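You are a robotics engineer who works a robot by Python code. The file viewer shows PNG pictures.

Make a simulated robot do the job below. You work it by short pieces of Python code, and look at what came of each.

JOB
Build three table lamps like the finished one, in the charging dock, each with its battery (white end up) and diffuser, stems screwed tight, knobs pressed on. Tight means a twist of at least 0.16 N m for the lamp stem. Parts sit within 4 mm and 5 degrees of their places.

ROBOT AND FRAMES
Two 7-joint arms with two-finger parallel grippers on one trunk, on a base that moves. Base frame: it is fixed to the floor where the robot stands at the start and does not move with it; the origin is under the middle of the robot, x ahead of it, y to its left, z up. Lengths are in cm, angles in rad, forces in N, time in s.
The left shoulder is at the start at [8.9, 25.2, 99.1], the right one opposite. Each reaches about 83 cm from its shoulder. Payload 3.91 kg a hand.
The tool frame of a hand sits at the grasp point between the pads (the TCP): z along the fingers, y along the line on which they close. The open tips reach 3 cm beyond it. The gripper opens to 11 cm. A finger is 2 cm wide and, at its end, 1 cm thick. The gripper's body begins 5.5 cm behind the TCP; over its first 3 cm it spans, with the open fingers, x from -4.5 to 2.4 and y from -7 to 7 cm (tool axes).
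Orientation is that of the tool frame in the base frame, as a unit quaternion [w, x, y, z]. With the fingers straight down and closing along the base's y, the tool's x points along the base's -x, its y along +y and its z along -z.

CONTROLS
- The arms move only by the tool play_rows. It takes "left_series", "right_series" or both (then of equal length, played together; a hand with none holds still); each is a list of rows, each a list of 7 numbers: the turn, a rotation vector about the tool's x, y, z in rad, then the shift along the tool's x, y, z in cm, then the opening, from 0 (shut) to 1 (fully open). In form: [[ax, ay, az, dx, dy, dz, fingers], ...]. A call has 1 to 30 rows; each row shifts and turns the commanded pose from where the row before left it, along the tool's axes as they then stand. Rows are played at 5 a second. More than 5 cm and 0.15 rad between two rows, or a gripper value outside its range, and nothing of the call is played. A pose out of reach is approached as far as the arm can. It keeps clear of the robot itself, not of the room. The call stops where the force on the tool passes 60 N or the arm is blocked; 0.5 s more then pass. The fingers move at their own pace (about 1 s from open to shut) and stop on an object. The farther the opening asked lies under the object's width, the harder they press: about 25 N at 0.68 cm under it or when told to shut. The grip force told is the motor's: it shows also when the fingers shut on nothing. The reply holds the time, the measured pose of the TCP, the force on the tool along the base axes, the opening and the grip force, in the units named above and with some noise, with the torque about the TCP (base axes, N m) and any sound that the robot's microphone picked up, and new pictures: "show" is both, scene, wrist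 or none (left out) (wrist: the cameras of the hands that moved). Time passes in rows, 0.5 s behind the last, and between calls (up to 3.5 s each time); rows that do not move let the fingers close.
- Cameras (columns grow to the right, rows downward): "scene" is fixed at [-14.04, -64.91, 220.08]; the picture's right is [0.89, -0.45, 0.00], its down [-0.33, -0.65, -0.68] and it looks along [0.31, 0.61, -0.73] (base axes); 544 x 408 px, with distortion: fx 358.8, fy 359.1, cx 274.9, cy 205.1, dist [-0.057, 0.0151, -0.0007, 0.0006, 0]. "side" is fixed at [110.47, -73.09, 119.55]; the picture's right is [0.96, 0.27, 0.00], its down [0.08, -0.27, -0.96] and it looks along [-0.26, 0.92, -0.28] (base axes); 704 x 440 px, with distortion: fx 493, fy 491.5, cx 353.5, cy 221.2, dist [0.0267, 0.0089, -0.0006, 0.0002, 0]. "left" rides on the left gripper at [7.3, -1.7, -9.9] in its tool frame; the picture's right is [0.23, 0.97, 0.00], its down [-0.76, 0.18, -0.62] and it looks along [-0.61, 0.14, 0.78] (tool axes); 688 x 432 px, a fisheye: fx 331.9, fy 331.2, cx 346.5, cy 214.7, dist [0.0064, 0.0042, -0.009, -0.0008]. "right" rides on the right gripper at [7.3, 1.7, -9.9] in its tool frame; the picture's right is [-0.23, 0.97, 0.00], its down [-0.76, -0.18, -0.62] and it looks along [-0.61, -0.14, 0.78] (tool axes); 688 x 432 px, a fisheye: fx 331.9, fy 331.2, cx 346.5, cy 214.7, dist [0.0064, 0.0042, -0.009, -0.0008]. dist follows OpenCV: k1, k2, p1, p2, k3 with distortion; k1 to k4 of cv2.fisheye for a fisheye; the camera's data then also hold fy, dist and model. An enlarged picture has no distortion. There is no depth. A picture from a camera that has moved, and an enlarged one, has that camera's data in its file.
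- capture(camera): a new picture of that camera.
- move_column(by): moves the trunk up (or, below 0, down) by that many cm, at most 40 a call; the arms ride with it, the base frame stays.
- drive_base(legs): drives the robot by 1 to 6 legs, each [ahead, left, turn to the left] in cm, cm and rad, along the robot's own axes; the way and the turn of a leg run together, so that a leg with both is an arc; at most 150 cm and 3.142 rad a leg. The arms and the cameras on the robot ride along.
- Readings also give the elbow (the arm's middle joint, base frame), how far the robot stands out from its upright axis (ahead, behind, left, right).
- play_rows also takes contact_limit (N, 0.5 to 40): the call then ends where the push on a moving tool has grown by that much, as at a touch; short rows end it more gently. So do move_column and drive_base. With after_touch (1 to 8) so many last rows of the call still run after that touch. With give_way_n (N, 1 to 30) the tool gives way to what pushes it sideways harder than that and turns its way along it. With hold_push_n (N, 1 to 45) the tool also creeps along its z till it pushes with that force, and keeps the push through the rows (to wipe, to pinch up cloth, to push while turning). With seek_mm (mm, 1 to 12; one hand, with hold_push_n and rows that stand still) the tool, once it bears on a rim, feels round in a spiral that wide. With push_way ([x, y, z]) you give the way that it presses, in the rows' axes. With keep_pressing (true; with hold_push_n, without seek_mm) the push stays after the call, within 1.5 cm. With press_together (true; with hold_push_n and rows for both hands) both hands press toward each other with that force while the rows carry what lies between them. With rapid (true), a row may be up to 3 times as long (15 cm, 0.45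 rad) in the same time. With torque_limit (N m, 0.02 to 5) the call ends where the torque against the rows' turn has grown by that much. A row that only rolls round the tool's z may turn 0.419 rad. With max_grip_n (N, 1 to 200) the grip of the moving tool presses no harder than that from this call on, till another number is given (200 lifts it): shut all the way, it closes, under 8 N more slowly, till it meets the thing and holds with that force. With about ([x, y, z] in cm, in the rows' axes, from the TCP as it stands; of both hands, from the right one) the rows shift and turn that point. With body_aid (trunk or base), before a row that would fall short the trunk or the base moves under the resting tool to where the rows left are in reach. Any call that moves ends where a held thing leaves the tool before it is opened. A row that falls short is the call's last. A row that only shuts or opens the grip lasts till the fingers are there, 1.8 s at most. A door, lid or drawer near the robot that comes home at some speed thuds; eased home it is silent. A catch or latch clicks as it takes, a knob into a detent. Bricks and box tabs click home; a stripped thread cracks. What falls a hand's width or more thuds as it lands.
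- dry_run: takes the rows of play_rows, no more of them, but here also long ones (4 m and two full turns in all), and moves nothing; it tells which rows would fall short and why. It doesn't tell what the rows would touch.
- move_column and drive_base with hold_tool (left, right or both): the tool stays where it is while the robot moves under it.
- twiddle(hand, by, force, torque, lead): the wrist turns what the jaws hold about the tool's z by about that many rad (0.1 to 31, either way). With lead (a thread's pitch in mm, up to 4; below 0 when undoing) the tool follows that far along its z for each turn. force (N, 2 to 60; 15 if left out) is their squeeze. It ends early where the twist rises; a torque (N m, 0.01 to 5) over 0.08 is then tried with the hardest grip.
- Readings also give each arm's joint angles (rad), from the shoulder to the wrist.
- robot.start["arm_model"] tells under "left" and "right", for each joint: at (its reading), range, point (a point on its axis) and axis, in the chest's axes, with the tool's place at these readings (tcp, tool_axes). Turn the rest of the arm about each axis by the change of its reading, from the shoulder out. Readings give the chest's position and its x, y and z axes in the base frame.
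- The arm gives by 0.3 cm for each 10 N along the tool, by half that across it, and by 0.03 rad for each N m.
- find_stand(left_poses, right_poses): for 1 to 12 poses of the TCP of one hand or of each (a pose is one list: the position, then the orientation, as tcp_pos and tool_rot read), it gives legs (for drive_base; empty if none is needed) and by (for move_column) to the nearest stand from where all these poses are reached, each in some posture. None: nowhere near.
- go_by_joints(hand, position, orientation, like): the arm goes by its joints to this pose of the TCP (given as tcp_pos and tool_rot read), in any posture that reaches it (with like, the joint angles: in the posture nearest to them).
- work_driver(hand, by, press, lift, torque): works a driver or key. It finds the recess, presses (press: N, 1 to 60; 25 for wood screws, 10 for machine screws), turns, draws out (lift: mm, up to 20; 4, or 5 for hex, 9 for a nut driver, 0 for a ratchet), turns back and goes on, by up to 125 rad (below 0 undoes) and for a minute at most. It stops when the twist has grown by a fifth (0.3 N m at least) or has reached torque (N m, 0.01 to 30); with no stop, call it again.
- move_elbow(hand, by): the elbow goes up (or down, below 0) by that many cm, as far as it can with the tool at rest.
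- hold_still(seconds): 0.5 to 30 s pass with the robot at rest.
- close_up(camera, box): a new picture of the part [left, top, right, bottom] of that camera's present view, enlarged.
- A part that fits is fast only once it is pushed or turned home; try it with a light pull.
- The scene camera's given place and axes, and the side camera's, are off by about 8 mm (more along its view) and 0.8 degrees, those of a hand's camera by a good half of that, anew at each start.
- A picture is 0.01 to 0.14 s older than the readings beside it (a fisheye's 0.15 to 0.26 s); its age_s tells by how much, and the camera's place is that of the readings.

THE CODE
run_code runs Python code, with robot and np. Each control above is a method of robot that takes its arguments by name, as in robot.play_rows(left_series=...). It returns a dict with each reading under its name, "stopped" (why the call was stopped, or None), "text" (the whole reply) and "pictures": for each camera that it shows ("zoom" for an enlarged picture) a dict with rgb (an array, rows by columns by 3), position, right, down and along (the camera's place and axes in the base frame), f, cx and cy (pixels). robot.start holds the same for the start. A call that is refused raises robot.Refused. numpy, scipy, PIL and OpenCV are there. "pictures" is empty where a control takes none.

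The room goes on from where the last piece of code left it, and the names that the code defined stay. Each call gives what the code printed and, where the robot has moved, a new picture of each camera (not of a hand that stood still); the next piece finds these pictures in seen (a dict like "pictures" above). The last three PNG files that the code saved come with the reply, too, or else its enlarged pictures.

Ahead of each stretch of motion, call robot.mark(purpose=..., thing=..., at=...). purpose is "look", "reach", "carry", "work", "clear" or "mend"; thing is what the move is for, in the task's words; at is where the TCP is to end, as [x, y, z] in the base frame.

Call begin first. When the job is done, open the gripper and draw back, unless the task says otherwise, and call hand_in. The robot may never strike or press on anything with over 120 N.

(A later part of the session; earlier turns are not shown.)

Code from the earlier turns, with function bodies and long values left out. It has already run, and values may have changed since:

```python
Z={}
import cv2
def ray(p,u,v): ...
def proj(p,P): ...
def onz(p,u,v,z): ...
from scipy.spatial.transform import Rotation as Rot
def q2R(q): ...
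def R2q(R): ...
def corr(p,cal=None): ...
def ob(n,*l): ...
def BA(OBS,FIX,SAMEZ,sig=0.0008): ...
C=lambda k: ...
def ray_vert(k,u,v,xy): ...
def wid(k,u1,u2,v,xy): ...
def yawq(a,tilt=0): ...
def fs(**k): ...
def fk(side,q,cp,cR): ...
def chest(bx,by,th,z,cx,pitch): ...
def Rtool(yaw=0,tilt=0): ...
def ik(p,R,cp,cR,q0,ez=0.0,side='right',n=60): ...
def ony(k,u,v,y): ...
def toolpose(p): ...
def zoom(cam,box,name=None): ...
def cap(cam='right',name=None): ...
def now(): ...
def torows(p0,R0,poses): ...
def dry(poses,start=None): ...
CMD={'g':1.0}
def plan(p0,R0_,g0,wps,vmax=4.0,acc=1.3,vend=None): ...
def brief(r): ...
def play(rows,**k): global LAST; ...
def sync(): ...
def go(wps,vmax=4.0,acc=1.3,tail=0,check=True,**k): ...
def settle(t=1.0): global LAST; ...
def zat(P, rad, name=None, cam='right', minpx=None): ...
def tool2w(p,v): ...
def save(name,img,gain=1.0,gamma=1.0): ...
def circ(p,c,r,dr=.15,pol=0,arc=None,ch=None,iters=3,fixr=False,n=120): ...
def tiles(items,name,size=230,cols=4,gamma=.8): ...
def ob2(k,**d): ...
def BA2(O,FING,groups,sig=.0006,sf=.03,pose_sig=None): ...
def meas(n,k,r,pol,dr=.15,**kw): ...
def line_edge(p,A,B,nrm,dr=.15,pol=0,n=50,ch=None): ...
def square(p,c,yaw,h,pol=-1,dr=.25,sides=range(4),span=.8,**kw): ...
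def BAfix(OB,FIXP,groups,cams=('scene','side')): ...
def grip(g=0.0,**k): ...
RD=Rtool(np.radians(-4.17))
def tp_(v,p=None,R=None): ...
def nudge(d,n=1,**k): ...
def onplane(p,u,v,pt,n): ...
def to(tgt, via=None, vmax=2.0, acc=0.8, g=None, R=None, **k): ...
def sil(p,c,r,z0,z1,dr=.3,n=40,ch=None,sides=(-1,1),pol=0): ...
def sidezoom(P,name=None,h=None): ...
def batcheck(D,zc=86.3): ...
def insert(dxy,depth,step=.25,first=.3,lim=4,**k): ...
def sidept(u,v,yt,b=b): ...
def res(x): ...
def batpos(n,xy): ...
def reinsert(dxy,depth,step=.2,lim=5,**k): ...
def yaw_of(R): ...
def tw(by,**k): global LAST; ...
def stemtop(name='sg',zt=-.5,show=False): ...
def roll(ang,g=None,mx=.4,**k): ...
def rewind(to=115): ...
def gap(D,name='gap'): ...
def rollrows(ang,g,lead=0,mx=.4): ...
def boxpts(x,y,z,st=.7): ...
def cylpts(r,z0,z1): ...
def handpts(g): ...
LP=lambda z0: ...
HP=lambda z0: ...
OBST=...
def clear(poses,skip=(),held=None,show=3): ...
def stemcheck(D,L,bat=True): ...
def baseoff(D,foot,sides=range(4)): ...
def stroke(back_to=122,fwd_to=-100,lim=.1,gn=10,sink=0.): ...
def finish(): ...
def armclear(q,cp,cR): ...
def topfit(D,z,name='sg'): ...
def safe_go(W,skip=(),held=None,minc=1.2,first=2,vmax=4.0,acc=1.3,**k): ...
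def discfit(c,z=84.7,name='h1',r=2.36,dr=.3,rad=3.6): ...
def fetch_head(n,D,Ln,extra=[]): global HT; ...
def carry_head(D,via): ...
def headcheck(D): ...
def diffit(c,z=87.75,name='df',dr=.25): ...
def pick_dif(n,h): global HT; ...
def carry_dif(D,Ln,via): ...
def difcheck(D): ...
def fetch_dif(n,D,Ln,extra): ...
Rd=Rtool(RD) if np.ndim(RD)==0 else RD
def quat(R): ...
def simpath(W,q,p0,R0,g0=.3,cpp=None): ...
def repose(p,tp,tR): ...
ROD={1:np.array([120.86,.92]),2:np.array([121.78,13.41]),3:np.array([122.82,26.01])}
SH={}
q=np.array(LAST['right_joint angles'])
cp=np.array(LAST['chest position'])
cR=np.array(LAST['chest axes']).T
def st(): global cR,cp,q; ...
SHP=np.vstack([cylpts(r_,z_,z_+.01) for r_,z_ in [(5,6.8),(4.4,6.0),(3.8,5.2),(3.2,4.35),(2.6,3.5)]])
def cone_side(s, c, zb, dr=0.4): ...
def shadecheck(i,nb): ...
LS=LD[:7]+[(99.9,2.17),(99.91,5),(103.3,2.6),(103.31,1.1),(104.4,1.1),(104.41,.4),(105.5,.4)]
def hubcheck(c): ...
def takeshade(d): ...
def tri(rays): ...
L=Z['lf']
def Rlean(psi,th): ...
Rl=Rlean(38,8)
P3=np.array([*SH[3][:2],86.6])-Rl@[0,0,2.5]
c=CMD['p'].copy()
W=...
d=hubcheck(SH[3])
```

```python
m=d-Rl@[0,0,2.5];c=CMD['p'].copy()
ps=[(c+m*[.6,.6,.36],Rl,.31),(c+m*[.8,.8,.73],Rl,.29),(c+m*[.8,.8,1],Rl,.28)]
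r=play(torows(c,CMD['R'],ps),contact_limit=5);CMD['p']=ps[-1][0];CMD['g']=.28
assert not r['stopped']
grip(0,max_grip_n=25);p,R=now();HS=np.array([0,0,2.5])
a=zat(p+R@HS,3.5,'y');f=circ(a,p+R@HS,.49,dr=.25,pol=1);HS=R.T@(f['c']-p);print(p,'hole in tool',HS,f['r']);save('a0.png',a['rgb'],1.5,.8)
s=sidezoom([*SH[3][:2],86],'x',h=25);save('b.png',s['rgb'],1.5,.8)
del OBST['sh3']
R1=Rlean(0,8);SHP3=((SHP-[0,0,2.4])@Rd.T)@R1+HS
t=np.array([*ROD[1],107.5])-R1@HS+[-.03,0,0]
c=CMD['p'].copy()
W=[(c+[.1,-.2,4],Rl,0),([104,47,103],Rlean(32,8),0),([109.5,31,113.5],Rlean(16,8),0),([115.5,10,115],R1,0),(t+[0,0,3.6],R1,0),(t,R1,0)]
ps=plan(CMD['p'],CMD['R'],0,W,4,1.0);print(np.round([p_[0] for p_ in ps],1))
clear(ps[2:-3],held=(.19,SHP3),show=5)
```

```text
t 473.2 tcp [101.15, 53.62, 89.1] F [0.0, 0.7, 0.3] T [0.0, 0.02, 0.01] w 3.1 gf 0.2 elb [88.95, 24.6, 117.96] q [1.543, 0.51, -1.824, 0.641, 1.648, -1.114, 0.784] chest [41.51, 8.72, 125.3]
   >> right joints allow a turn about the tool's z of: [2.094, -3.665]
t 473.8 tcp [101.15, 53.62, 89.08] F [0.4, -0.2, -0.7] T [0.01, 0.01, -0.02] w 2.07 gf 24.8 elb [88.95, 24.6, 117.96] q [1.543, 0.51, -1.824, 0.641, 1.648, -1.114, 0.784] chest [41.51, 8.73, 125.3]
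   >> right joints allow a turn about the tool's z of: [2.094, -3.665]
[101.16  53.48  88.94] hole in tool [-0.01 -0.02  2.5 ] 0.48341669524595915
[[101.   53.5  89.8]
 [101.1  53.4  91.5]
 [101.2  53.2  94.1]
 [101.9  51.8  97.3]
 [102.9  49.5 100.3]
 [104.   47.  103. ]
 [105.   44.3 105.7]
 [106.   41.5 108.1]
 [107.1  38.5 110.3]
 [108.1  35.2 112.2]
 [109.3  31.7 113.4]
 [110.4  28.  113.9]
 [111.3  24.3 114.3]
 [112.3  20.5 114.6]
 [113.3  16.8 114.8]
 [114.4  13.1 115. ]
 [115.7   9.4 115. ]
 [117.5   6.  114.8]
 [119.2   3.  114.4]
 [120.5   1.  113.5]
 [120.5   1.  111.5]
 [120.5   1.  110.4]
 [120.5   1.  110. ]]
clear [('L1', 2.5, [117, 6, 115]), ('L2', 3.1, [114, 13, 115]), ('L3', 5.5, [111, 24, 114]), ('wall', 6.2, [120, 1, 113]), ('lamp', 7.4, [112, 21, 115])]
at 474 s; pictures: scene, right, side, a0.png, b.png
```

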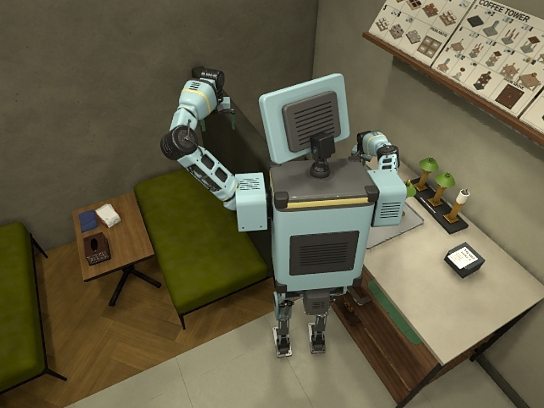

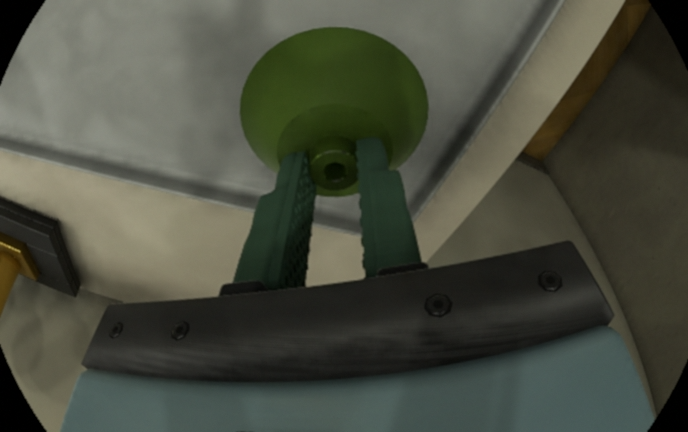

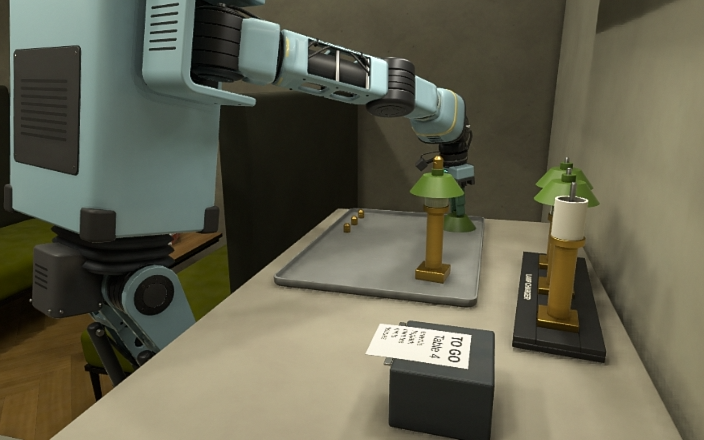

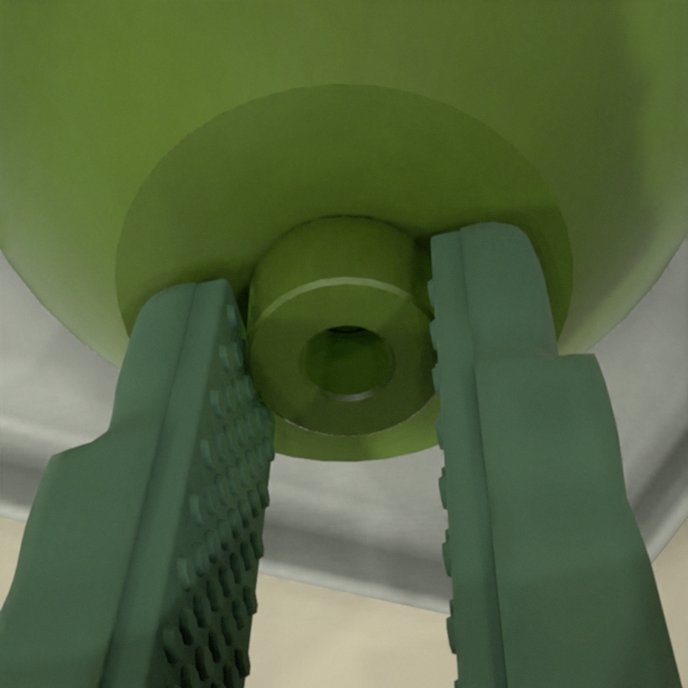

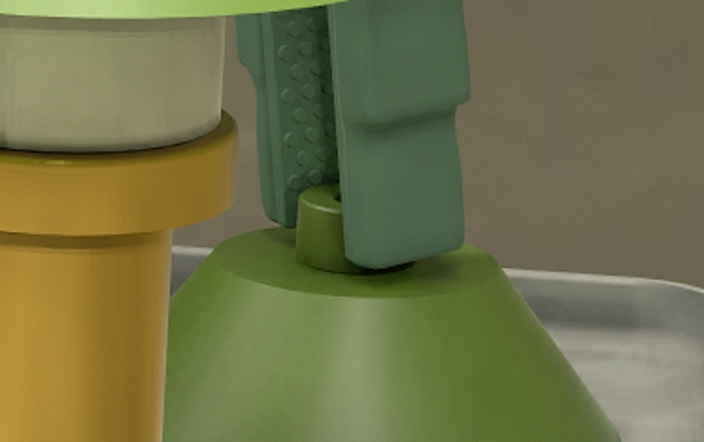

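```python
robot.mark(purpose='carry',thing='shade',at=[120.5,.95,106.9])
r=safe_go(W,held=(.19,SHP3),skip=('L1',),vmax=4,acc=1.0);p,R=settle(.5);st()
out=shadecheck(1,())
s=sidezoom([*ROD[1],103.5],'x',h=42);save('b.png',s['rgb'],1.4,.8)
tp,tR=now();it=[]
for j in(2,3):
    b=repose(zat([*ROD[j],104],3.4),tp,tR);f=circ(b,[*ROD[j],104.35],1.085,dr=.35,pol=0);print(j,'hub',f['c'][:2]-ROD[j],f['r'],f['frac']);it.append((b,f,'hub'));Z['nb%d'%j]=b
b=repose(zat([*ROD[1],90],6),tp,tR);Z['own']=b
save('a.png',np.hstack([Z['nb2']['rgb'],cv2.resize(b['rgb'],(688,688))]),1.4,.8)
```

```text
clear [('L2', 3.1, [114, 13, 115]), ('L3', 5.5, [111, 24, 114]), ('wall', 6.2, [120, 1, 110]), ('lamp', 7.4, [112, 21, 115])]
rows 23 arm clear 10.5
t 478.8 tcp [120.47, 0.73, 109.78] F [0.0, 0.0, -0.9] T [0.0, 0.02, 0.02] w 2.1 gf 24.7 elb [93.72, -16.34, 120.92] q [2.189, 1.908, -1.682, 1.436, 1.292, -1.744, 0.771] chest [41.66, 9.05, 125.01]
   >> right joints allow a turn about the tool's z of: [2.269, -3.665]
at [120.49   0.82 109.93] err [ 0.01 -0.15 -0.04] rot err [0.17 0.22 0.15] F [0.5, 0.7, -0.4] w 2.1
arm (23.6, array([ 93.61, -16.39, 120.91]))
tcp [120.49   0.82 109.93] shade rim [120.82   0.78 103.06] 5.006 0.97 hole [120.83   0.78 107.46] 0.478 0.92
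 side: shade off 0.011 r0 4.8 0.754 0.9625
2 hub [0.05 0.11] 1.105600803555604 0.6083333333333333
3 hub [0.03 0.23] 1.1157653613230345 0.7416666666666667
at 479 s; pictures: scene, right, side, t.png, b.png, a.png
```

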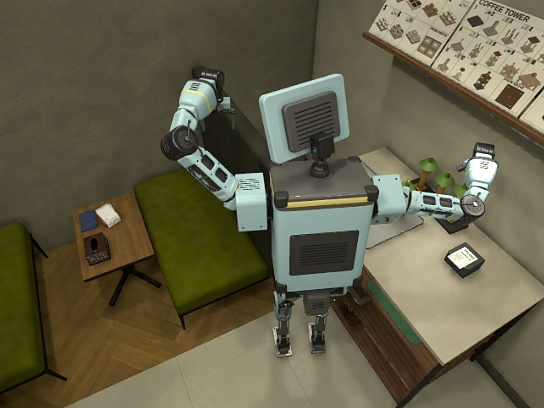

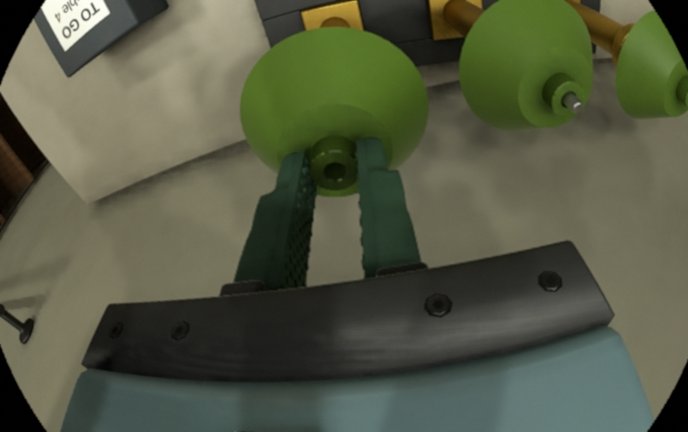

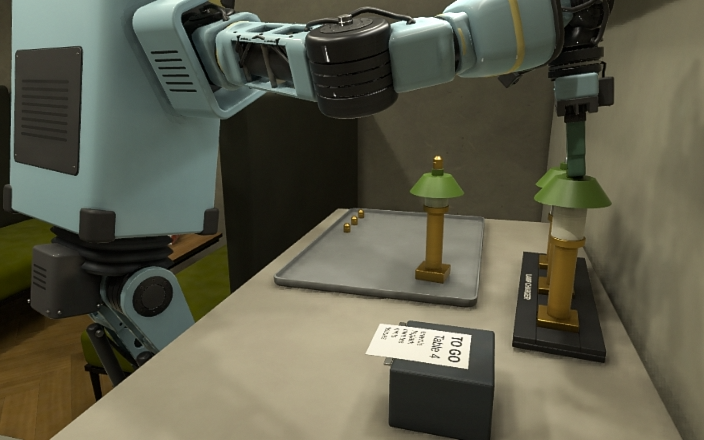

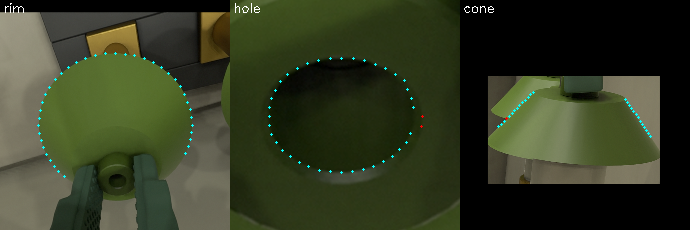

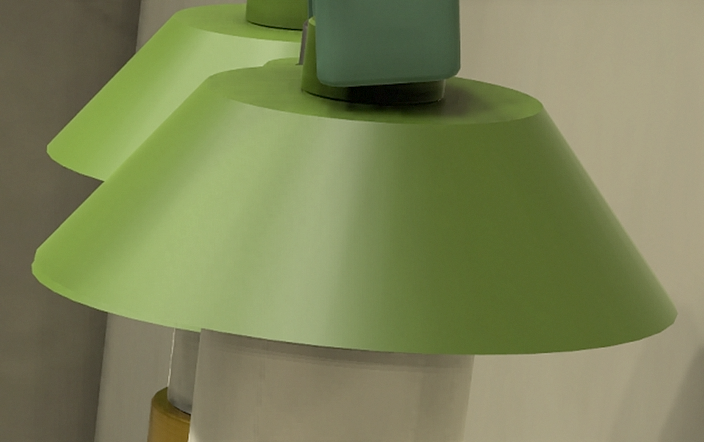

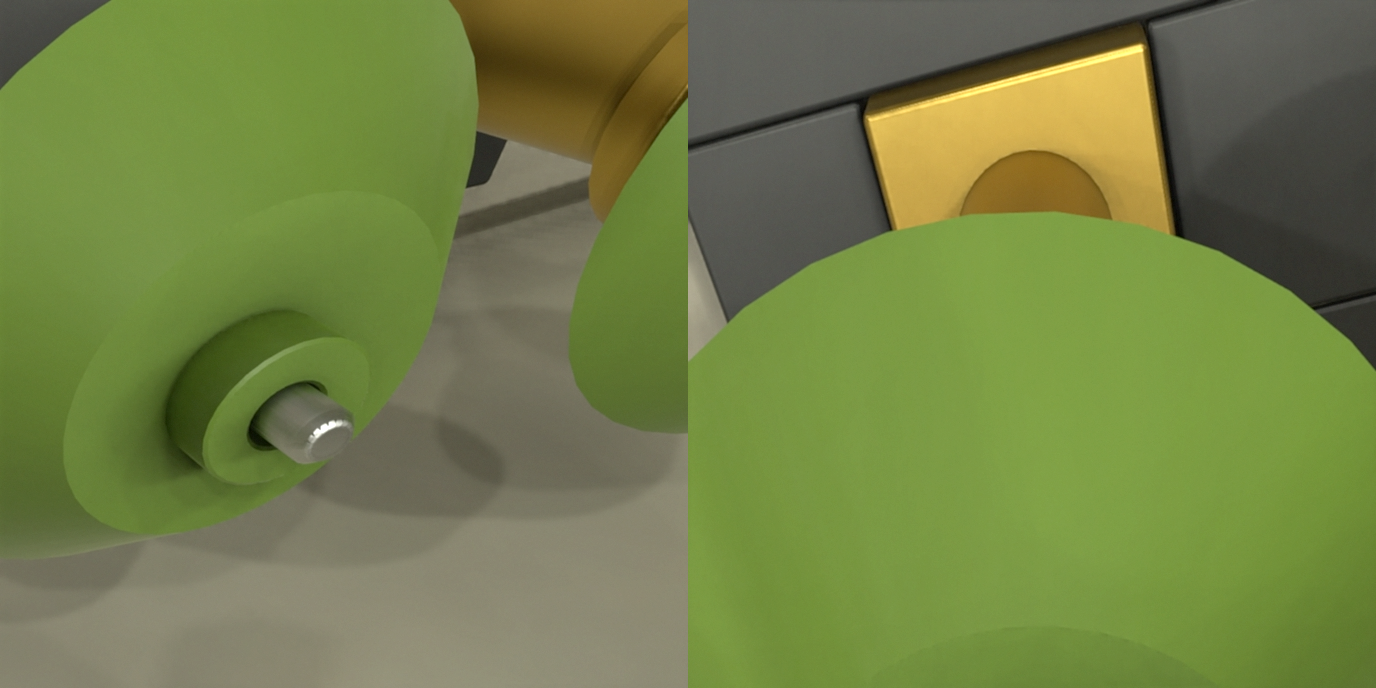

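```python
it=[]
for k in('rb1','own'):
    f=square(Z[k],[*ROD[1],85.0],np.radians(RD),2.75,pol=-1,dr=.3,sides=(1,2,3),span=.35 if k=='own' else .35,ch=[1,1,-1]) if k=='rb1' else None
    g=circ(Z[k],[*ROD[1],85.0],1.55,dr=.35,pol=1,arc=(125,235),ch=[0,1,1]);g=circ(Z[k],g['c'],1.55,dr=.15,pol=1,arc=(125,235),ch=[0,1,1],fixr=True);it.append((Z[k],g,k));print(k,g['c'],g['r'],g['frac'])
tiles(it,'t.png')
```

```text
Traceback (most recent call last):
  File "code150", line 3, in <module>
    f=square(Z[k],[*ROD[1],85.0],np.radians(RD),2.75,pol=-1,dr=.3,sides=(1,2,3),span=.35 if k=='own' else .35,ch=[1,1,-1]) if k=='rb1' else None
      ~~~~~~^^^^^^^^^^^^^^^^^^^^^^^^^^^^^^^^^^^^^^^^^^^^^^^^^^^^^^^^^^^^^^^^^^^^^^^^^^^^^^^^^^^^^^^^^^^^^^^^^^^^^^^^^^^^^^
  File "code27", line 20, in square
    a=yaw+k*np.pi/2;nn=np.array([np.cos(a),np.sin(a),0]);tt=np.array([-nn[1],nn[0],0])
                       ~~~~~~~~^^^^^^^^^^^^^^^^^^^^^^^^^
ValueError: setting an array element with a sequence. The requested array has an inhomogeneous shape after 1 dimensions. The detected shape was (3,) + inhomogeneous part.
at 479 s; pictures: none, as the robot has not moved
```

```python
it=[]
for k in('rb1','own'):
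    g=circ(Z[k],[*ROD[1],85.0],1.55,dr=.35,pol=1,arc=(115,245),ch=[0,1,1]);print(g['r']);g=circ(Z[k],g['c'],1.58,dr=.15,pol=1,arc=(115,245),ch=[0,1,1],fixr=True);it.append((Z[k],g,k));print(k,g['c'],g['r'],g['frac'])
tiles(it,'t.png')
```

```text
1.7697526560834933
rb1 [120.87   0.96  85.  ] 1.58 0.7
1.6138608838419362
own [120.81   0.93  85.  ] 1.58 0.9333333333333333
at 479 s; pictures: t.png
```

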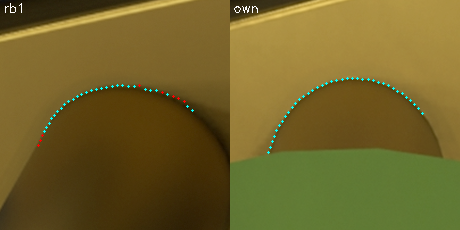

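```python
r=insert([.03,.10],3.5,first=.25,step=.25,lim=3)
p,R=now();print(p,'hub top z',(p+R@HS)[2],r['stopped'])
s=sidezoom([*ROD[1],102],'x',h=42);save('b.png',s['rgb'],1.4,.8)
a=zat(p+R@HS,3.5,'y');save('a.png',a['rgb'],1.5,.8)
```

```text
t 482.5 tcp [120.44, 0.97, 106.89] F [0.2, 0.3, -0.5] T [0.0, -0.02, 0.01] w 2.1 gf 25.0 elb [93.46, -16.98, 120.8] q [2.164, 1.923, -1.754, 1.449, 1.312, -1.653, 0.791] chest [41.65, 9.04, 125.01]
   >> right joints allow a turn about the tool's z of: [2.269, -3.84] | stopped in row 13 (right hand): the force on the tool changed by as much as was asked; the commanded pose now lies on the row's line, as far along as the tool got
[120.41   1.03 106.86] hub top z 104.37995960914273 stopped in row 13 (right hand): the force on the tool changed by as much as was asked; the commanded pose now lies on the row's line, as far along as the tool got
at 482 s; pictures: scene, right, side, b.png, a.png
```

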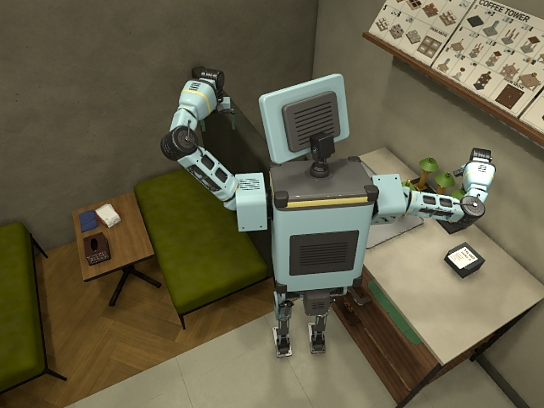

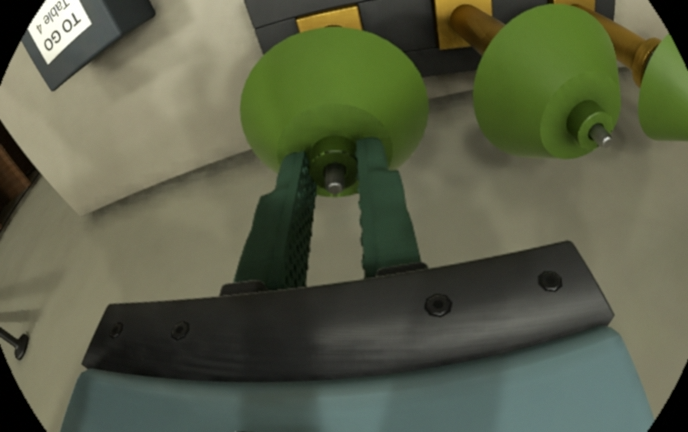

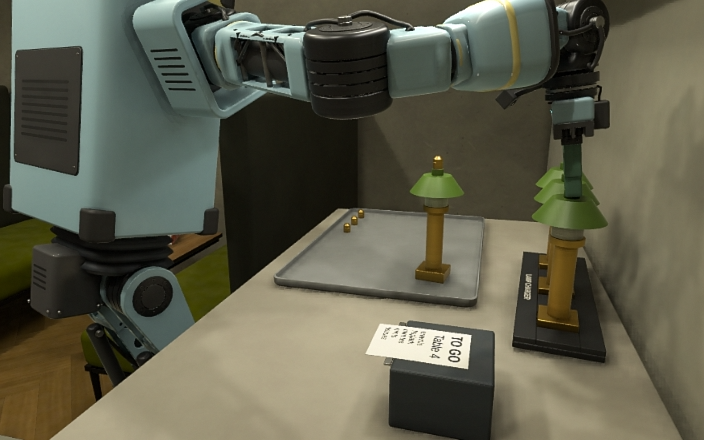

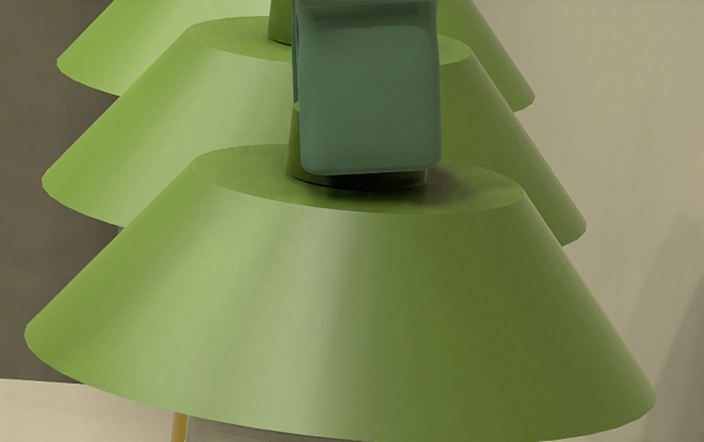

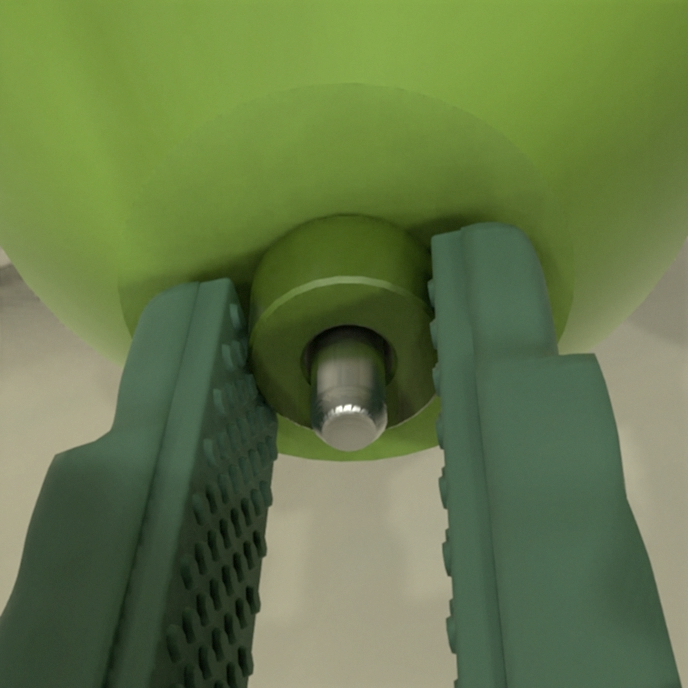

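```python
OBST['L1']=(ROD[1],LS);st();sync();c=CMD['p'].copy()
print([OBST[k][0] for k in('kn1','kn2','kn3')])
for psi in(0,25):
    Rk=Rlean(psi,0)
    W=[(c+[-.3,0,2.2],R1,.33),(c+[-5,2,5],Rlean(0,5),.33),([101,19,113.5],Rlean(psi*.4,0),.32),([82,36,103],Rk,.3),([75.2,41.3,93.5],Rk,.29),([75.0,41.4,88.9],Rk,.29)]
    ps=plan(CMD['p'],CMD['R'],.33,W,4.5,1.3);clear(ps[3:],skip=('kn1',));q1=simpath(W,q,c,R1)
    for k in('kn1','kn2','kn3'):
        q2,e,er,pts=ik(np.array([*OBST[k][0],86.0]),Rk,cp,cR,q1,n=12);print(k,round(e,2),np.round(q2,2),armclear(q2,cp,cR))
```

```text
arm (22.2, array([ 93.3 , -16.79, 120.7 ]))
[array([75.01, 41.4 ]), array([74.96, 48.41]), array([74.9 , 55.29])]
clear [('kn2', 3.6, [75, 41, 89]), ('lamp', 3.9, [99, 21, 113]), ('L1', 6.9, [113, 5, 112])]
end elb [ 93.5  20.5 121.1] q [ 1.68  0.69 -1.98  1.83  1.38 -1.14  2.47] min clear 9.4 e 0.0
kn1 0.0 [ 1.62  0.67 -2.    1.78  1.34 -1.1   2.47] (8.4, array([ 92.94,  20.94, 119.61]))
kn2 0.0 [ 1.61  0.51 -1.95  1.48  1.46 -1.11  2.31] (11.0, array([ 89.44,  24.96, 118.9 ]))
kn3 0.0 [ 1.57  0.32 -1.9   1.11  1.58 -1.15  2.1 ] (15.2, array([ 84.5 ,  28.81, 117.64]))
clear [('kn2', 3.5, [75, 41, 89]), ('lamp', 3.9, [99, 21, 113]), ('L1', 6.9, [113, 5, 112])]
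end elb [ 93.5  20.5 121.1] q [ 1.67  0.7  -1.98  1.83  1.37 -1.15  2.04] min clear 9.3 e 0.0
kn1 0.0 [ 1.62  0.67 -1.99  1.78  1.34 -1.1   2.03] (8.3, array([ 92.95,  20.91, 119.54]))
kn2 0.0 [ 1.6   0.51 -1.94  1.48  1.46 -1.11  1.87] (10.9, array([ 89.46,  24.94, 118.84]))
kn3 0.0 [ 1.57  0.32 -1.9   1.11  1.58 -1.15  1.66] (15.1, array([ 84.51,  28.79, 117.6 ]))
at 482 s; pictures: none, as the robot has not moved
```

```python
robot.mark(purpose='clear',thing='shade',at=[120.1,1,109.5])
grip(.33)
robot.mark(purpose='reach',thing='knob',at=[75.0,41.4,85.9])
W=[(c+[-.3,0,2.2],R1,.33),(c+[-5,2,5],Rlean(0,5),.33),([101,19,114],Rd,.32),([82,36,103],Rd,.3),([75.2,41.3,93.5],Rd,.29),([75.0,41.4,88.9],Rd,.29)]
safe_go(W,skip=('kn1',),first=3,vmax=4.5);p,R=settle(.5);st()
a=zat([75.0,41.4,83.5],2.5,'kn');save('a.png',a['rgb'],1.2,.8)
s=sidezoom([75.0,41.4,84.5],'kns',h=18);save('b.png',s['rgb'],1.4,.8)
s=sidezoom([99.95,17.15,104.5],'fin',h=15);save('c.png',s['rgb'],1.4,.8)
```

```text
t 483.0 tcp [120.44, 0.98, 106.89] F [-0.9, 0.4, -0.9] T [0.03, 0.02, -0.01] w 3.66 gf 0.0 elb [93.46, -16.98, 120.8] q [2.164, 1.923, -1.754, 1.449, 1.312, -1.653, 0.791] chest [41.65, 9.04, 125.01]
   >> right joints allow a turn about the tool's z of: [2.269, -3.84]
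clear [('kn2', 3.6, [75, 41, 89]), ('lamp', 4.4, [99, 21, 114]), ('L1', 7.0, [113, 5, 112]), ('L2', 8.9, [113, 5, 112])]
rows 21 arm clear 9.4
t 487.5 tcp [75.37, 41.75, 88.64] F [-0.1, 0.6, -0.6] T [0.03, 0.02, 0.0] w 3.27 gf 0.1 elb [93.57, 18.93, 117.35] q [1.503, 0.726, -1.758, 1.808, 1.288, -1.278, 2.429] chest [41.64, 9.02, 125.04]
   >> right joints allow a turn about the tool's z of: [0.524, -5.411]
at [75.22 41.81 88.78] err [ 0.22  0.41 -0.12] rot err [ 0.1   0.07 -0.22] F [-0.3, -0.6, 0.3] w 3.27
arm (5.7, array([ 93.67,  19.02, 117.36]))
at 488 s; pictures: scene, right, side, a.png, b.png, c.png
```

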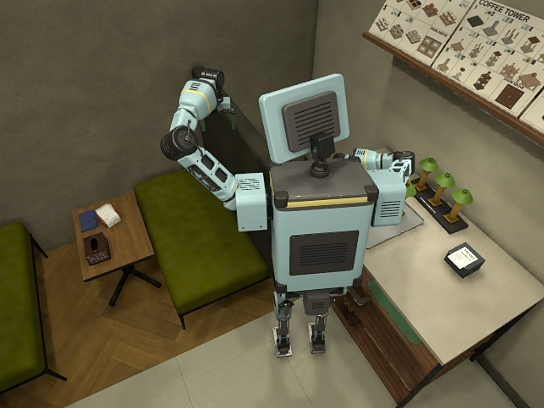

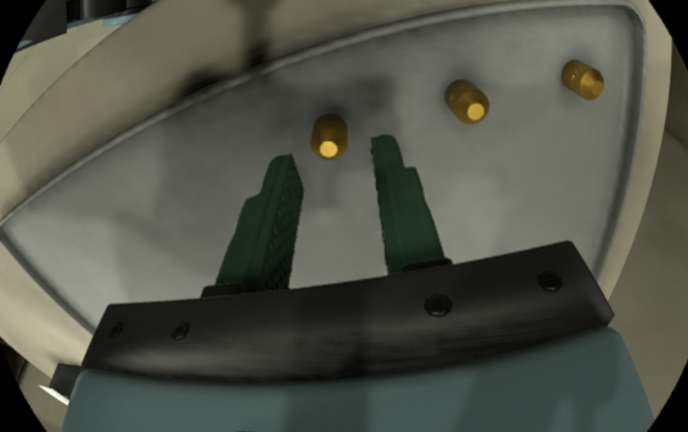

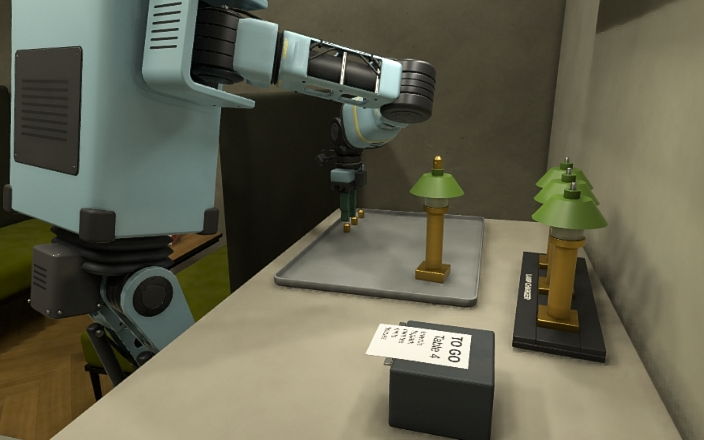

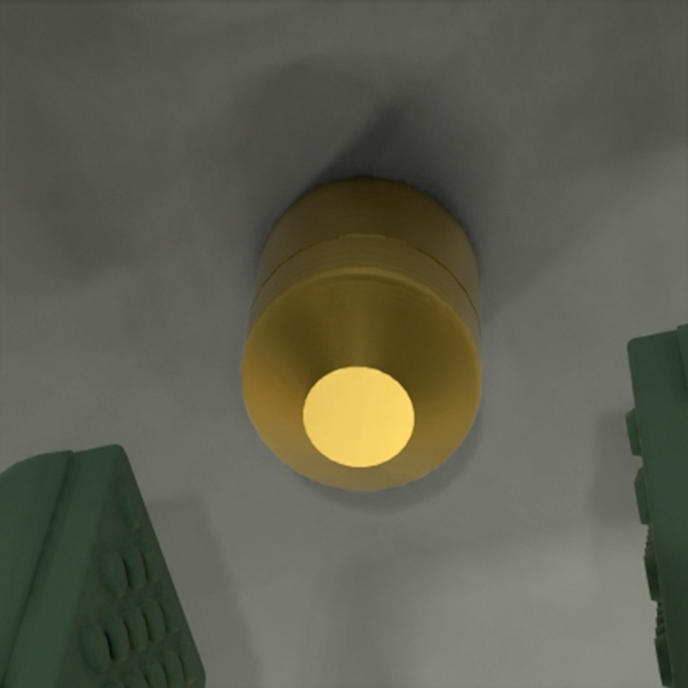

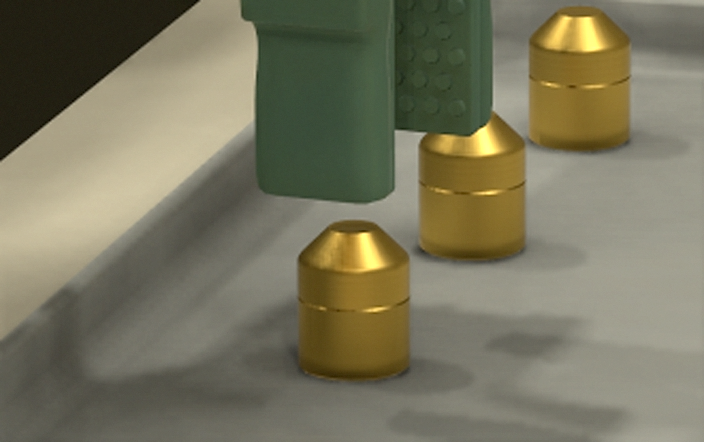

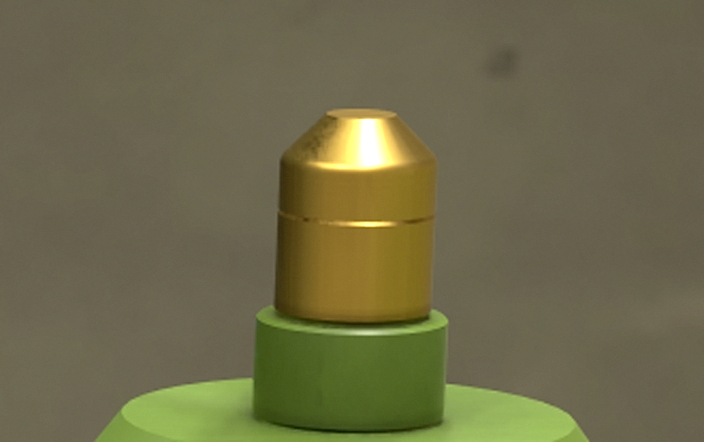

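```python
def knobfit(a,top,show=True):
    f=circ(a,top,.39,dr=.35,pol=-1);f=circ(a,f['c'],f['r'],dr=.12,pol=-1)
    fb=circ(a,f['c']-[0,0,2.3],.9,dr=.2,pol=-1,arc=(120,240),ch=[1,0,-1],fixr=True)
    fs=circ(a,f['c']-[0,0,.6],.9,dr=.2,pol=-1,arc=(-80,80),ch=[1,0,-1])
    print('top',f['c'],round(f['r'],3),round(f['frac'],2),'| foot',fb['c'],round(fb['frac'],2),'| shoulder',fs['c'],round(fs['r'],3),round(fs['frac'],2))
    if show: tiles([(a,f,'top'),(a,fb,'foot'),(a,fs,'sh')],'t.png')
    return f,fb,fs
a=Z['kn'];top=onz(corr(a),359,416,84.55);f,fb,fs=knobfit(a,top)
print(a['tp'],'d',f['c']-a['tp'])
print('side top',ray_vert('kns',353,226,f['c'][:2]),'foot',ray_vert('kns',354,364,f['c'][:2]))
KN={1:f['c'][:2]}
tp,tR=now()
for j in(2,3):
    b=repose(zat([*OBST['kn%d'%j][0],83.8],2.5),tp,tR);g=circ(b,[*(OBST['kn%d'%j][0]+f['c'][:2]-OBST['kn1'][0]),84.55],.39,dr=.35,pol=-1);print(j,g['c'],g['r'],g['frac']);KN[j]=g['c'][:2]
```

```text
top [74.96 41.51 84.55] 0.401 1.0 | foot [74.97 41.51 82.25] 1.0 | shoulder [74.99 41.5  83.95] 0.894 1.0
[75.22 41.81 88.78] d [-0.25 -0.3  -4.23]
side top [74.98 41.52 84.38] foot [74.98 41.52 82.09]
2 [74.91 48.54 84.55] 0.40071441976783206 1.0
3 [74.85 55.56 84.55] 0.40011338776046895 0.6166666666666667
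at 488 s; pictures: t.png
```

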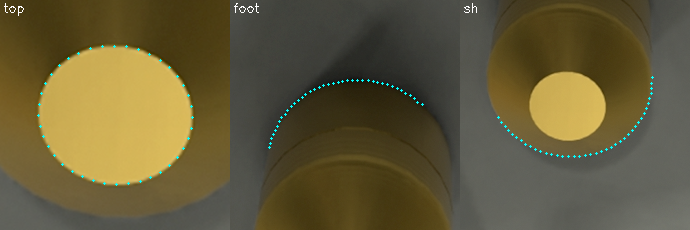

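```python
def takeknob(d):
    c=CMD['p'].copy();m=np.array([d[0],d[1],d[2]+1.4])
    ps=[(c+m*[.8,.8,.15],Rd,.29),(c+m*[.9,.9,.45],Rd,.28),(c+m*[.9,.9,.77],Rd,.26),(c+m*[.9,.9,1],Rd,.25)]
    r=play(torows(c,CMD['R'],ps),contact_limit=5);CMD['p']=ps[-1][0];CMD['g']=.25
    if r['stopped']: raise RuntimeError('touch')
    grip(0,max_grip_n=200);p,R=now();st()
    a=zat(p+R@[0,0,2.3],2.5,'y');f=circ(a,p+R@[0,0,1.4],.4,dr=.35,pol=-1);f=circ(a,f['c'],f['r'],dr=.1,pol=-1)
    o=corr(a)['position'];top=o+(f['c']-o)*.4/f['r'];HK=R.T@(top-p)
    print(p,'top in tool',R.T@(f['c']-p),round(f['r'],4),round(f['frac'],2),'-> by radius',HK);save('a.png',a['rgb'],1.2,.8)
    s=sidezoom(p+R@[0,0,2.3],'x',h=18);save('b.png',s['rgb'],1.4,.8)
    return HK
HK=takeknob(f['c']-Z['kn']['tp'])
```

```text
t 489.8 tcp [75.19, 41.31, 86.12] F [0.4, 0.7, 0.8] T [0.03, -0.01, -0.01] w 2.69 gf 0.1 elb [93.26, 18.9, 116.02] q [1.454, 0.714, -1.77, 1.778, 1.246, -1.239, 2.428] chest [41.65, 9.01, 125.04]
   >> right joints allow a turn about the tool's z of: [0.524, -5.411]
t 490.4 tcp [75.19, 41.32, 86.12] F [0.6, 0.0, 0.5] T [0.01, -0.02, 0.02] w 1.7 gf 24.8 elb [93.26, 18.9, 116.02] q [1.454, 0.714, -1.77, 1.778, 1.246, -1.239, 2.428] chest [41.64, 9.02, 125.04]
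   >> right joints allow a turn about the tool's z of: [0.524, -5.411]
arm (4.7, array([ 93.31,  18.96, 115.99]))
[75.15 41.3  86.08] top in tool [-0.01  0.06  1.4 ] 0.6834 0.26 -> by radius [ 2.88  0.86 -3.11]
at 490 s; pictures: scene, right, side, a.png, b.png
```

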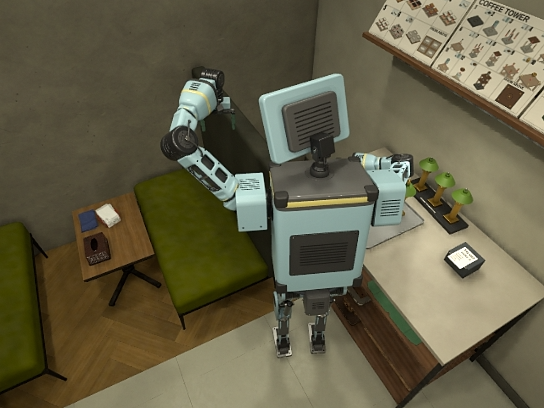

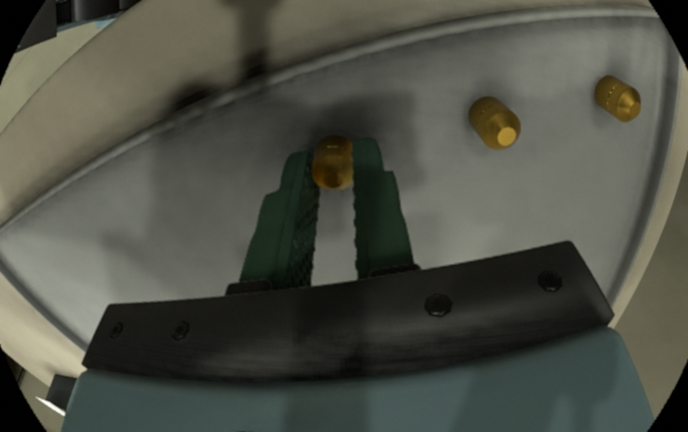

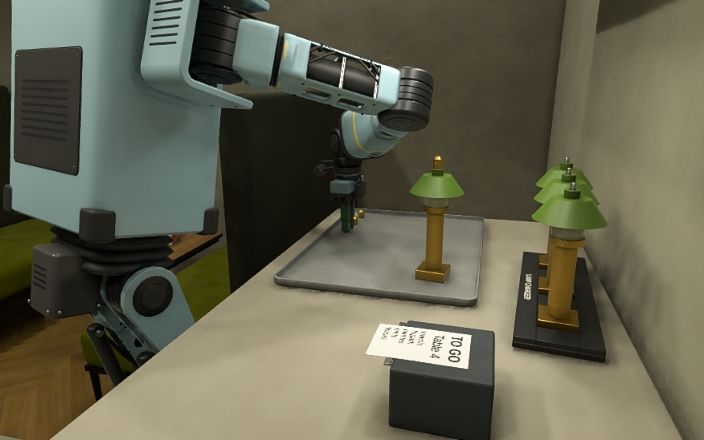

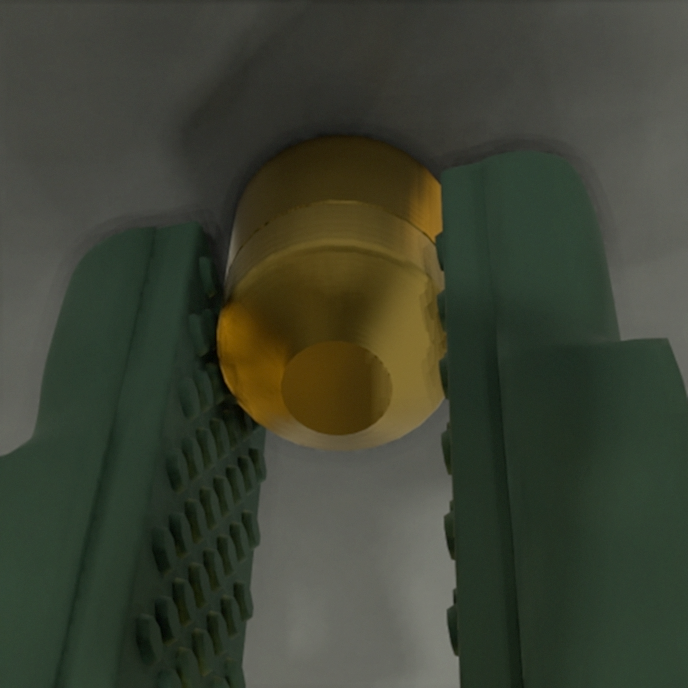

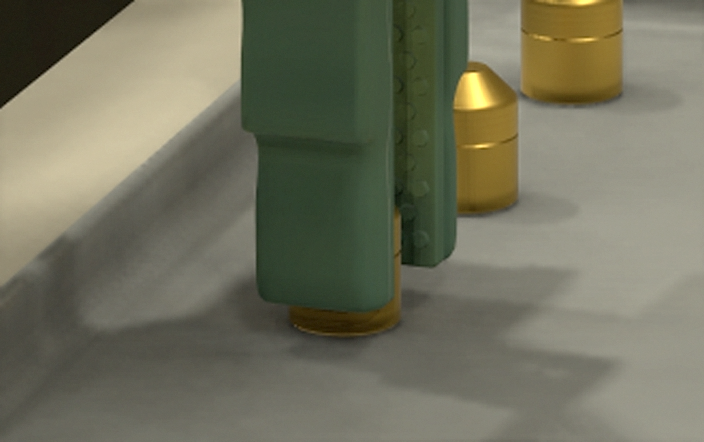

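```python
def inhand(a,p,R,z):
    f=circ(a,p+R@[0.05,0,z],.4,dr=.2,pol=1);f=circ(a,f['c'],f['r'],dr=.08,pol=1)
    fb=circ(a,f['c']-[0,0,2.3],.9,dr=.15,pol=-1,arc=(130,230),ch=[1,0,-1.2],fixr=True)
    print('top',R.T@(f['c']-p),round(f['r'],4),round(f['frac'],2),'foot',R.T@(fb['c']-p),round(fb['frac'],2));tiles([(a,f,'top'),(a,fb,'foot')],'t.png')
    return R.T@(fb['c']-p)
a=Z['y'];HK=inhand(a,a['tp'],a['tR'],1.5)
del OBST['kn1'];KP=cylpts(.9,1.5,3.8)
robot.mark(purpose='carry',thing='knob',at=[122.7,26.0,108.2])
t=np.array([*ROD[3],106.45])-Rd@HK+[-.1,-.03,0]
c=CMD['p'].copy()
W=[(c+[.1,0,3],Rd,0),([82,39.5,98],Rd,0),([100,33,110.5],Rd,0),([116,27.8,113],Rd,0),(t+[0,0,1.8],Rd,0),(t,Rd,0)]
ps=plan(CMD['p'],CMD['R'],0,W,4.5,1.2);print(np.round([p_[0] for p_ in ps],1))
clear(ps[2:],held=(.16,KP),show=5);_=simpath(W,q,c,Rd)
```

```text
top [ 0.22 -0.01  1.5 ] 0.3957 0.78 foot [ 0.19 -0.02  3.8 ] 1.0
[[ 74.8  41.1  86.9]
 [ 74.9  41.1  88.8]
 [ 75.8  41.   91.7]
 [ 78.5  40.4  94.8]
 [ 81.6  39.6  97.6]
 [ 84.7  38.7 100.5]
 [ 87.7  37.6 103.3]
 [ 90.9  36.4 105.8]
 [ 94.3  35.1 108.1]
 [ 97.9  33.7 109.8]
 [101.8  32.4 111. ]
 [105.8  31.  111.9]
 [109.8  29.7 112.5]
 [113.8  28.4 112.9]
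 [117.8  27.3 113. ]
 [120.8  26.5 112.7]
 [122.9  26.  112.1]
 [122.9  26.  110.7]
 [122.9  26.  110.3]]
clear [('L3', 1.0, [123, 26, 110]), ('wall', 3.6, [123, 26, 110]), ('kn2', 6.0, [76, 41, 92]), ('L2', 8.8, [123, 26, 110])]
end elb [ 98.9   6.8 126.4] q [ 1.87  1.15 -1.58  0.72  1.53 -1.67  0.85] min clear 4.9 e 0.0
at 490 s; pictures: t.png
```

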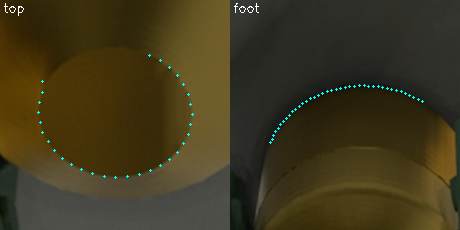

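```python
def ikfix(p,R,q0,q3,n=25):
    qq=np.array(q0,float);qq[2]=q3;m=np.array([1,1,0,1,1,1,1.])
    for it in range(n):
        t_,TR,pts,axs=fk('right',qq,cp,cR)
        e=np.concatenate([(p-t_)/30,Rot.from_matrix(R@TR.T).as_rotvec()]);J=np.concatenate([np.cross(axs,t_-pts).T/30,axs.T])*m
        dq=J.T@np.linalg.solve(J@J.T+1e-4*np.eye(6),e);qq=qq+dq*min(1,.3/max(1e-9,abs(dq).max()))
    return qq
def worst(W,q3s=(-1.77,-1.5),vmax=4.5):
    ps=plan(CMD['p'],CMD['R'],0,W,vmax,1.2)
    for q3 in q3s:
        qq=q.copy();o=[]
        for p_,R_,g_ in ps: qq=ikfix(p_,R_,qq,q3);o.append(armclear(qq,cp,cR)[0])
        print(q3,o)
worst(W)
W2=[(c+[.1,0,3],Rd,0),([78,40.5,100],Rd,0),([97,34,112.5],Rd,0),([116,27.8,113.3],Rd,0),(t+[0,0,1.8],Rd,0),(t,Rd,0)]
worst(W2)
```

```text
-1.77 [5.0, 5.8, 7.1, 8.7, 10.1, 11.6, 12.6, 13.2, 13.9, 14.6, 15.1, 15.7, 16.5, 17.3, 17.9, 17.6, 16.8, 16.3, 16.2]
-1.5 [1.9, 2.3, 3.3, 4.9, 6.9, 8.8, 10.6, 11.9, 12.8, 13.6, 14.2, 14.9, 15.7, 16.5, 16.9, 16.4, 15.7, 15.2, 15.0]
-1.77 [5.0, 5.8, 7.2, 9.3, 11.4, 13.3, 14.7, 15.8, 16.5, 16.6, 16.4, 16.3, 16.5, 16.9, 17.5, 18.1, 17.7, 16.8, 16.3, 16.2]
-1.5 [1.9, 2.3, 3.3, 5.2, 7.3, 9.4, 11.4, 13.1, 14.4, 15.4, 15.4, 15.5, 15.7, 16.2, 16.7, 17.0, 16.4, 15.7, 15.2, 15.0]
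at 490 s; pictures: none, as the robot has not moved
```

```python
r=safe_go(W,held=(.16,KP),skip=('L3',),vmax=4.5,acc=1.2);p,R=settle(.5);st()
a=zat([*ROD[3],105.6],2.5,'kh');save('a.png',a['rgb'],1.3,.8)
s=sidezoom([*ROD[3],105.8],'ks',h=14);save('b.png',s['rgb'],1.4,.8)
```

```text
clear [('wall', 3.6, [123, 26, 110]), ('kn2', 6.0, [76, 41, 92]), ('L2', 8.8, [123, 26, 110])]
rows 19 arm clear 4.9
t 494.7 tcp [123.09, 25.95, 110.37] F [0.4, 0.3, 0.3] T [0.03, -0.03, 0.0] w 1.7 gf 24.7 elb [98.78, 7.12, 126.26] q [1.864, 1.138, -1.569, 0.695, 1.524, -1.667, 0.84] chest [41.64, 9.01, 125.06]
   >> right joints allow a turn about the tool's z of: [2.094, -3.84]
at [123.09  26.15 110.34] err [0.18 0.17 0.09] rot err [ 0.01 -0.1  -0.12] F [0.2, 0.1, -1.0] w 1.7
arm (15.3, array([ 98.86,   7.13, 126.48]))
at 495 s; pictures: scene, right, side, a.png, b.png
```

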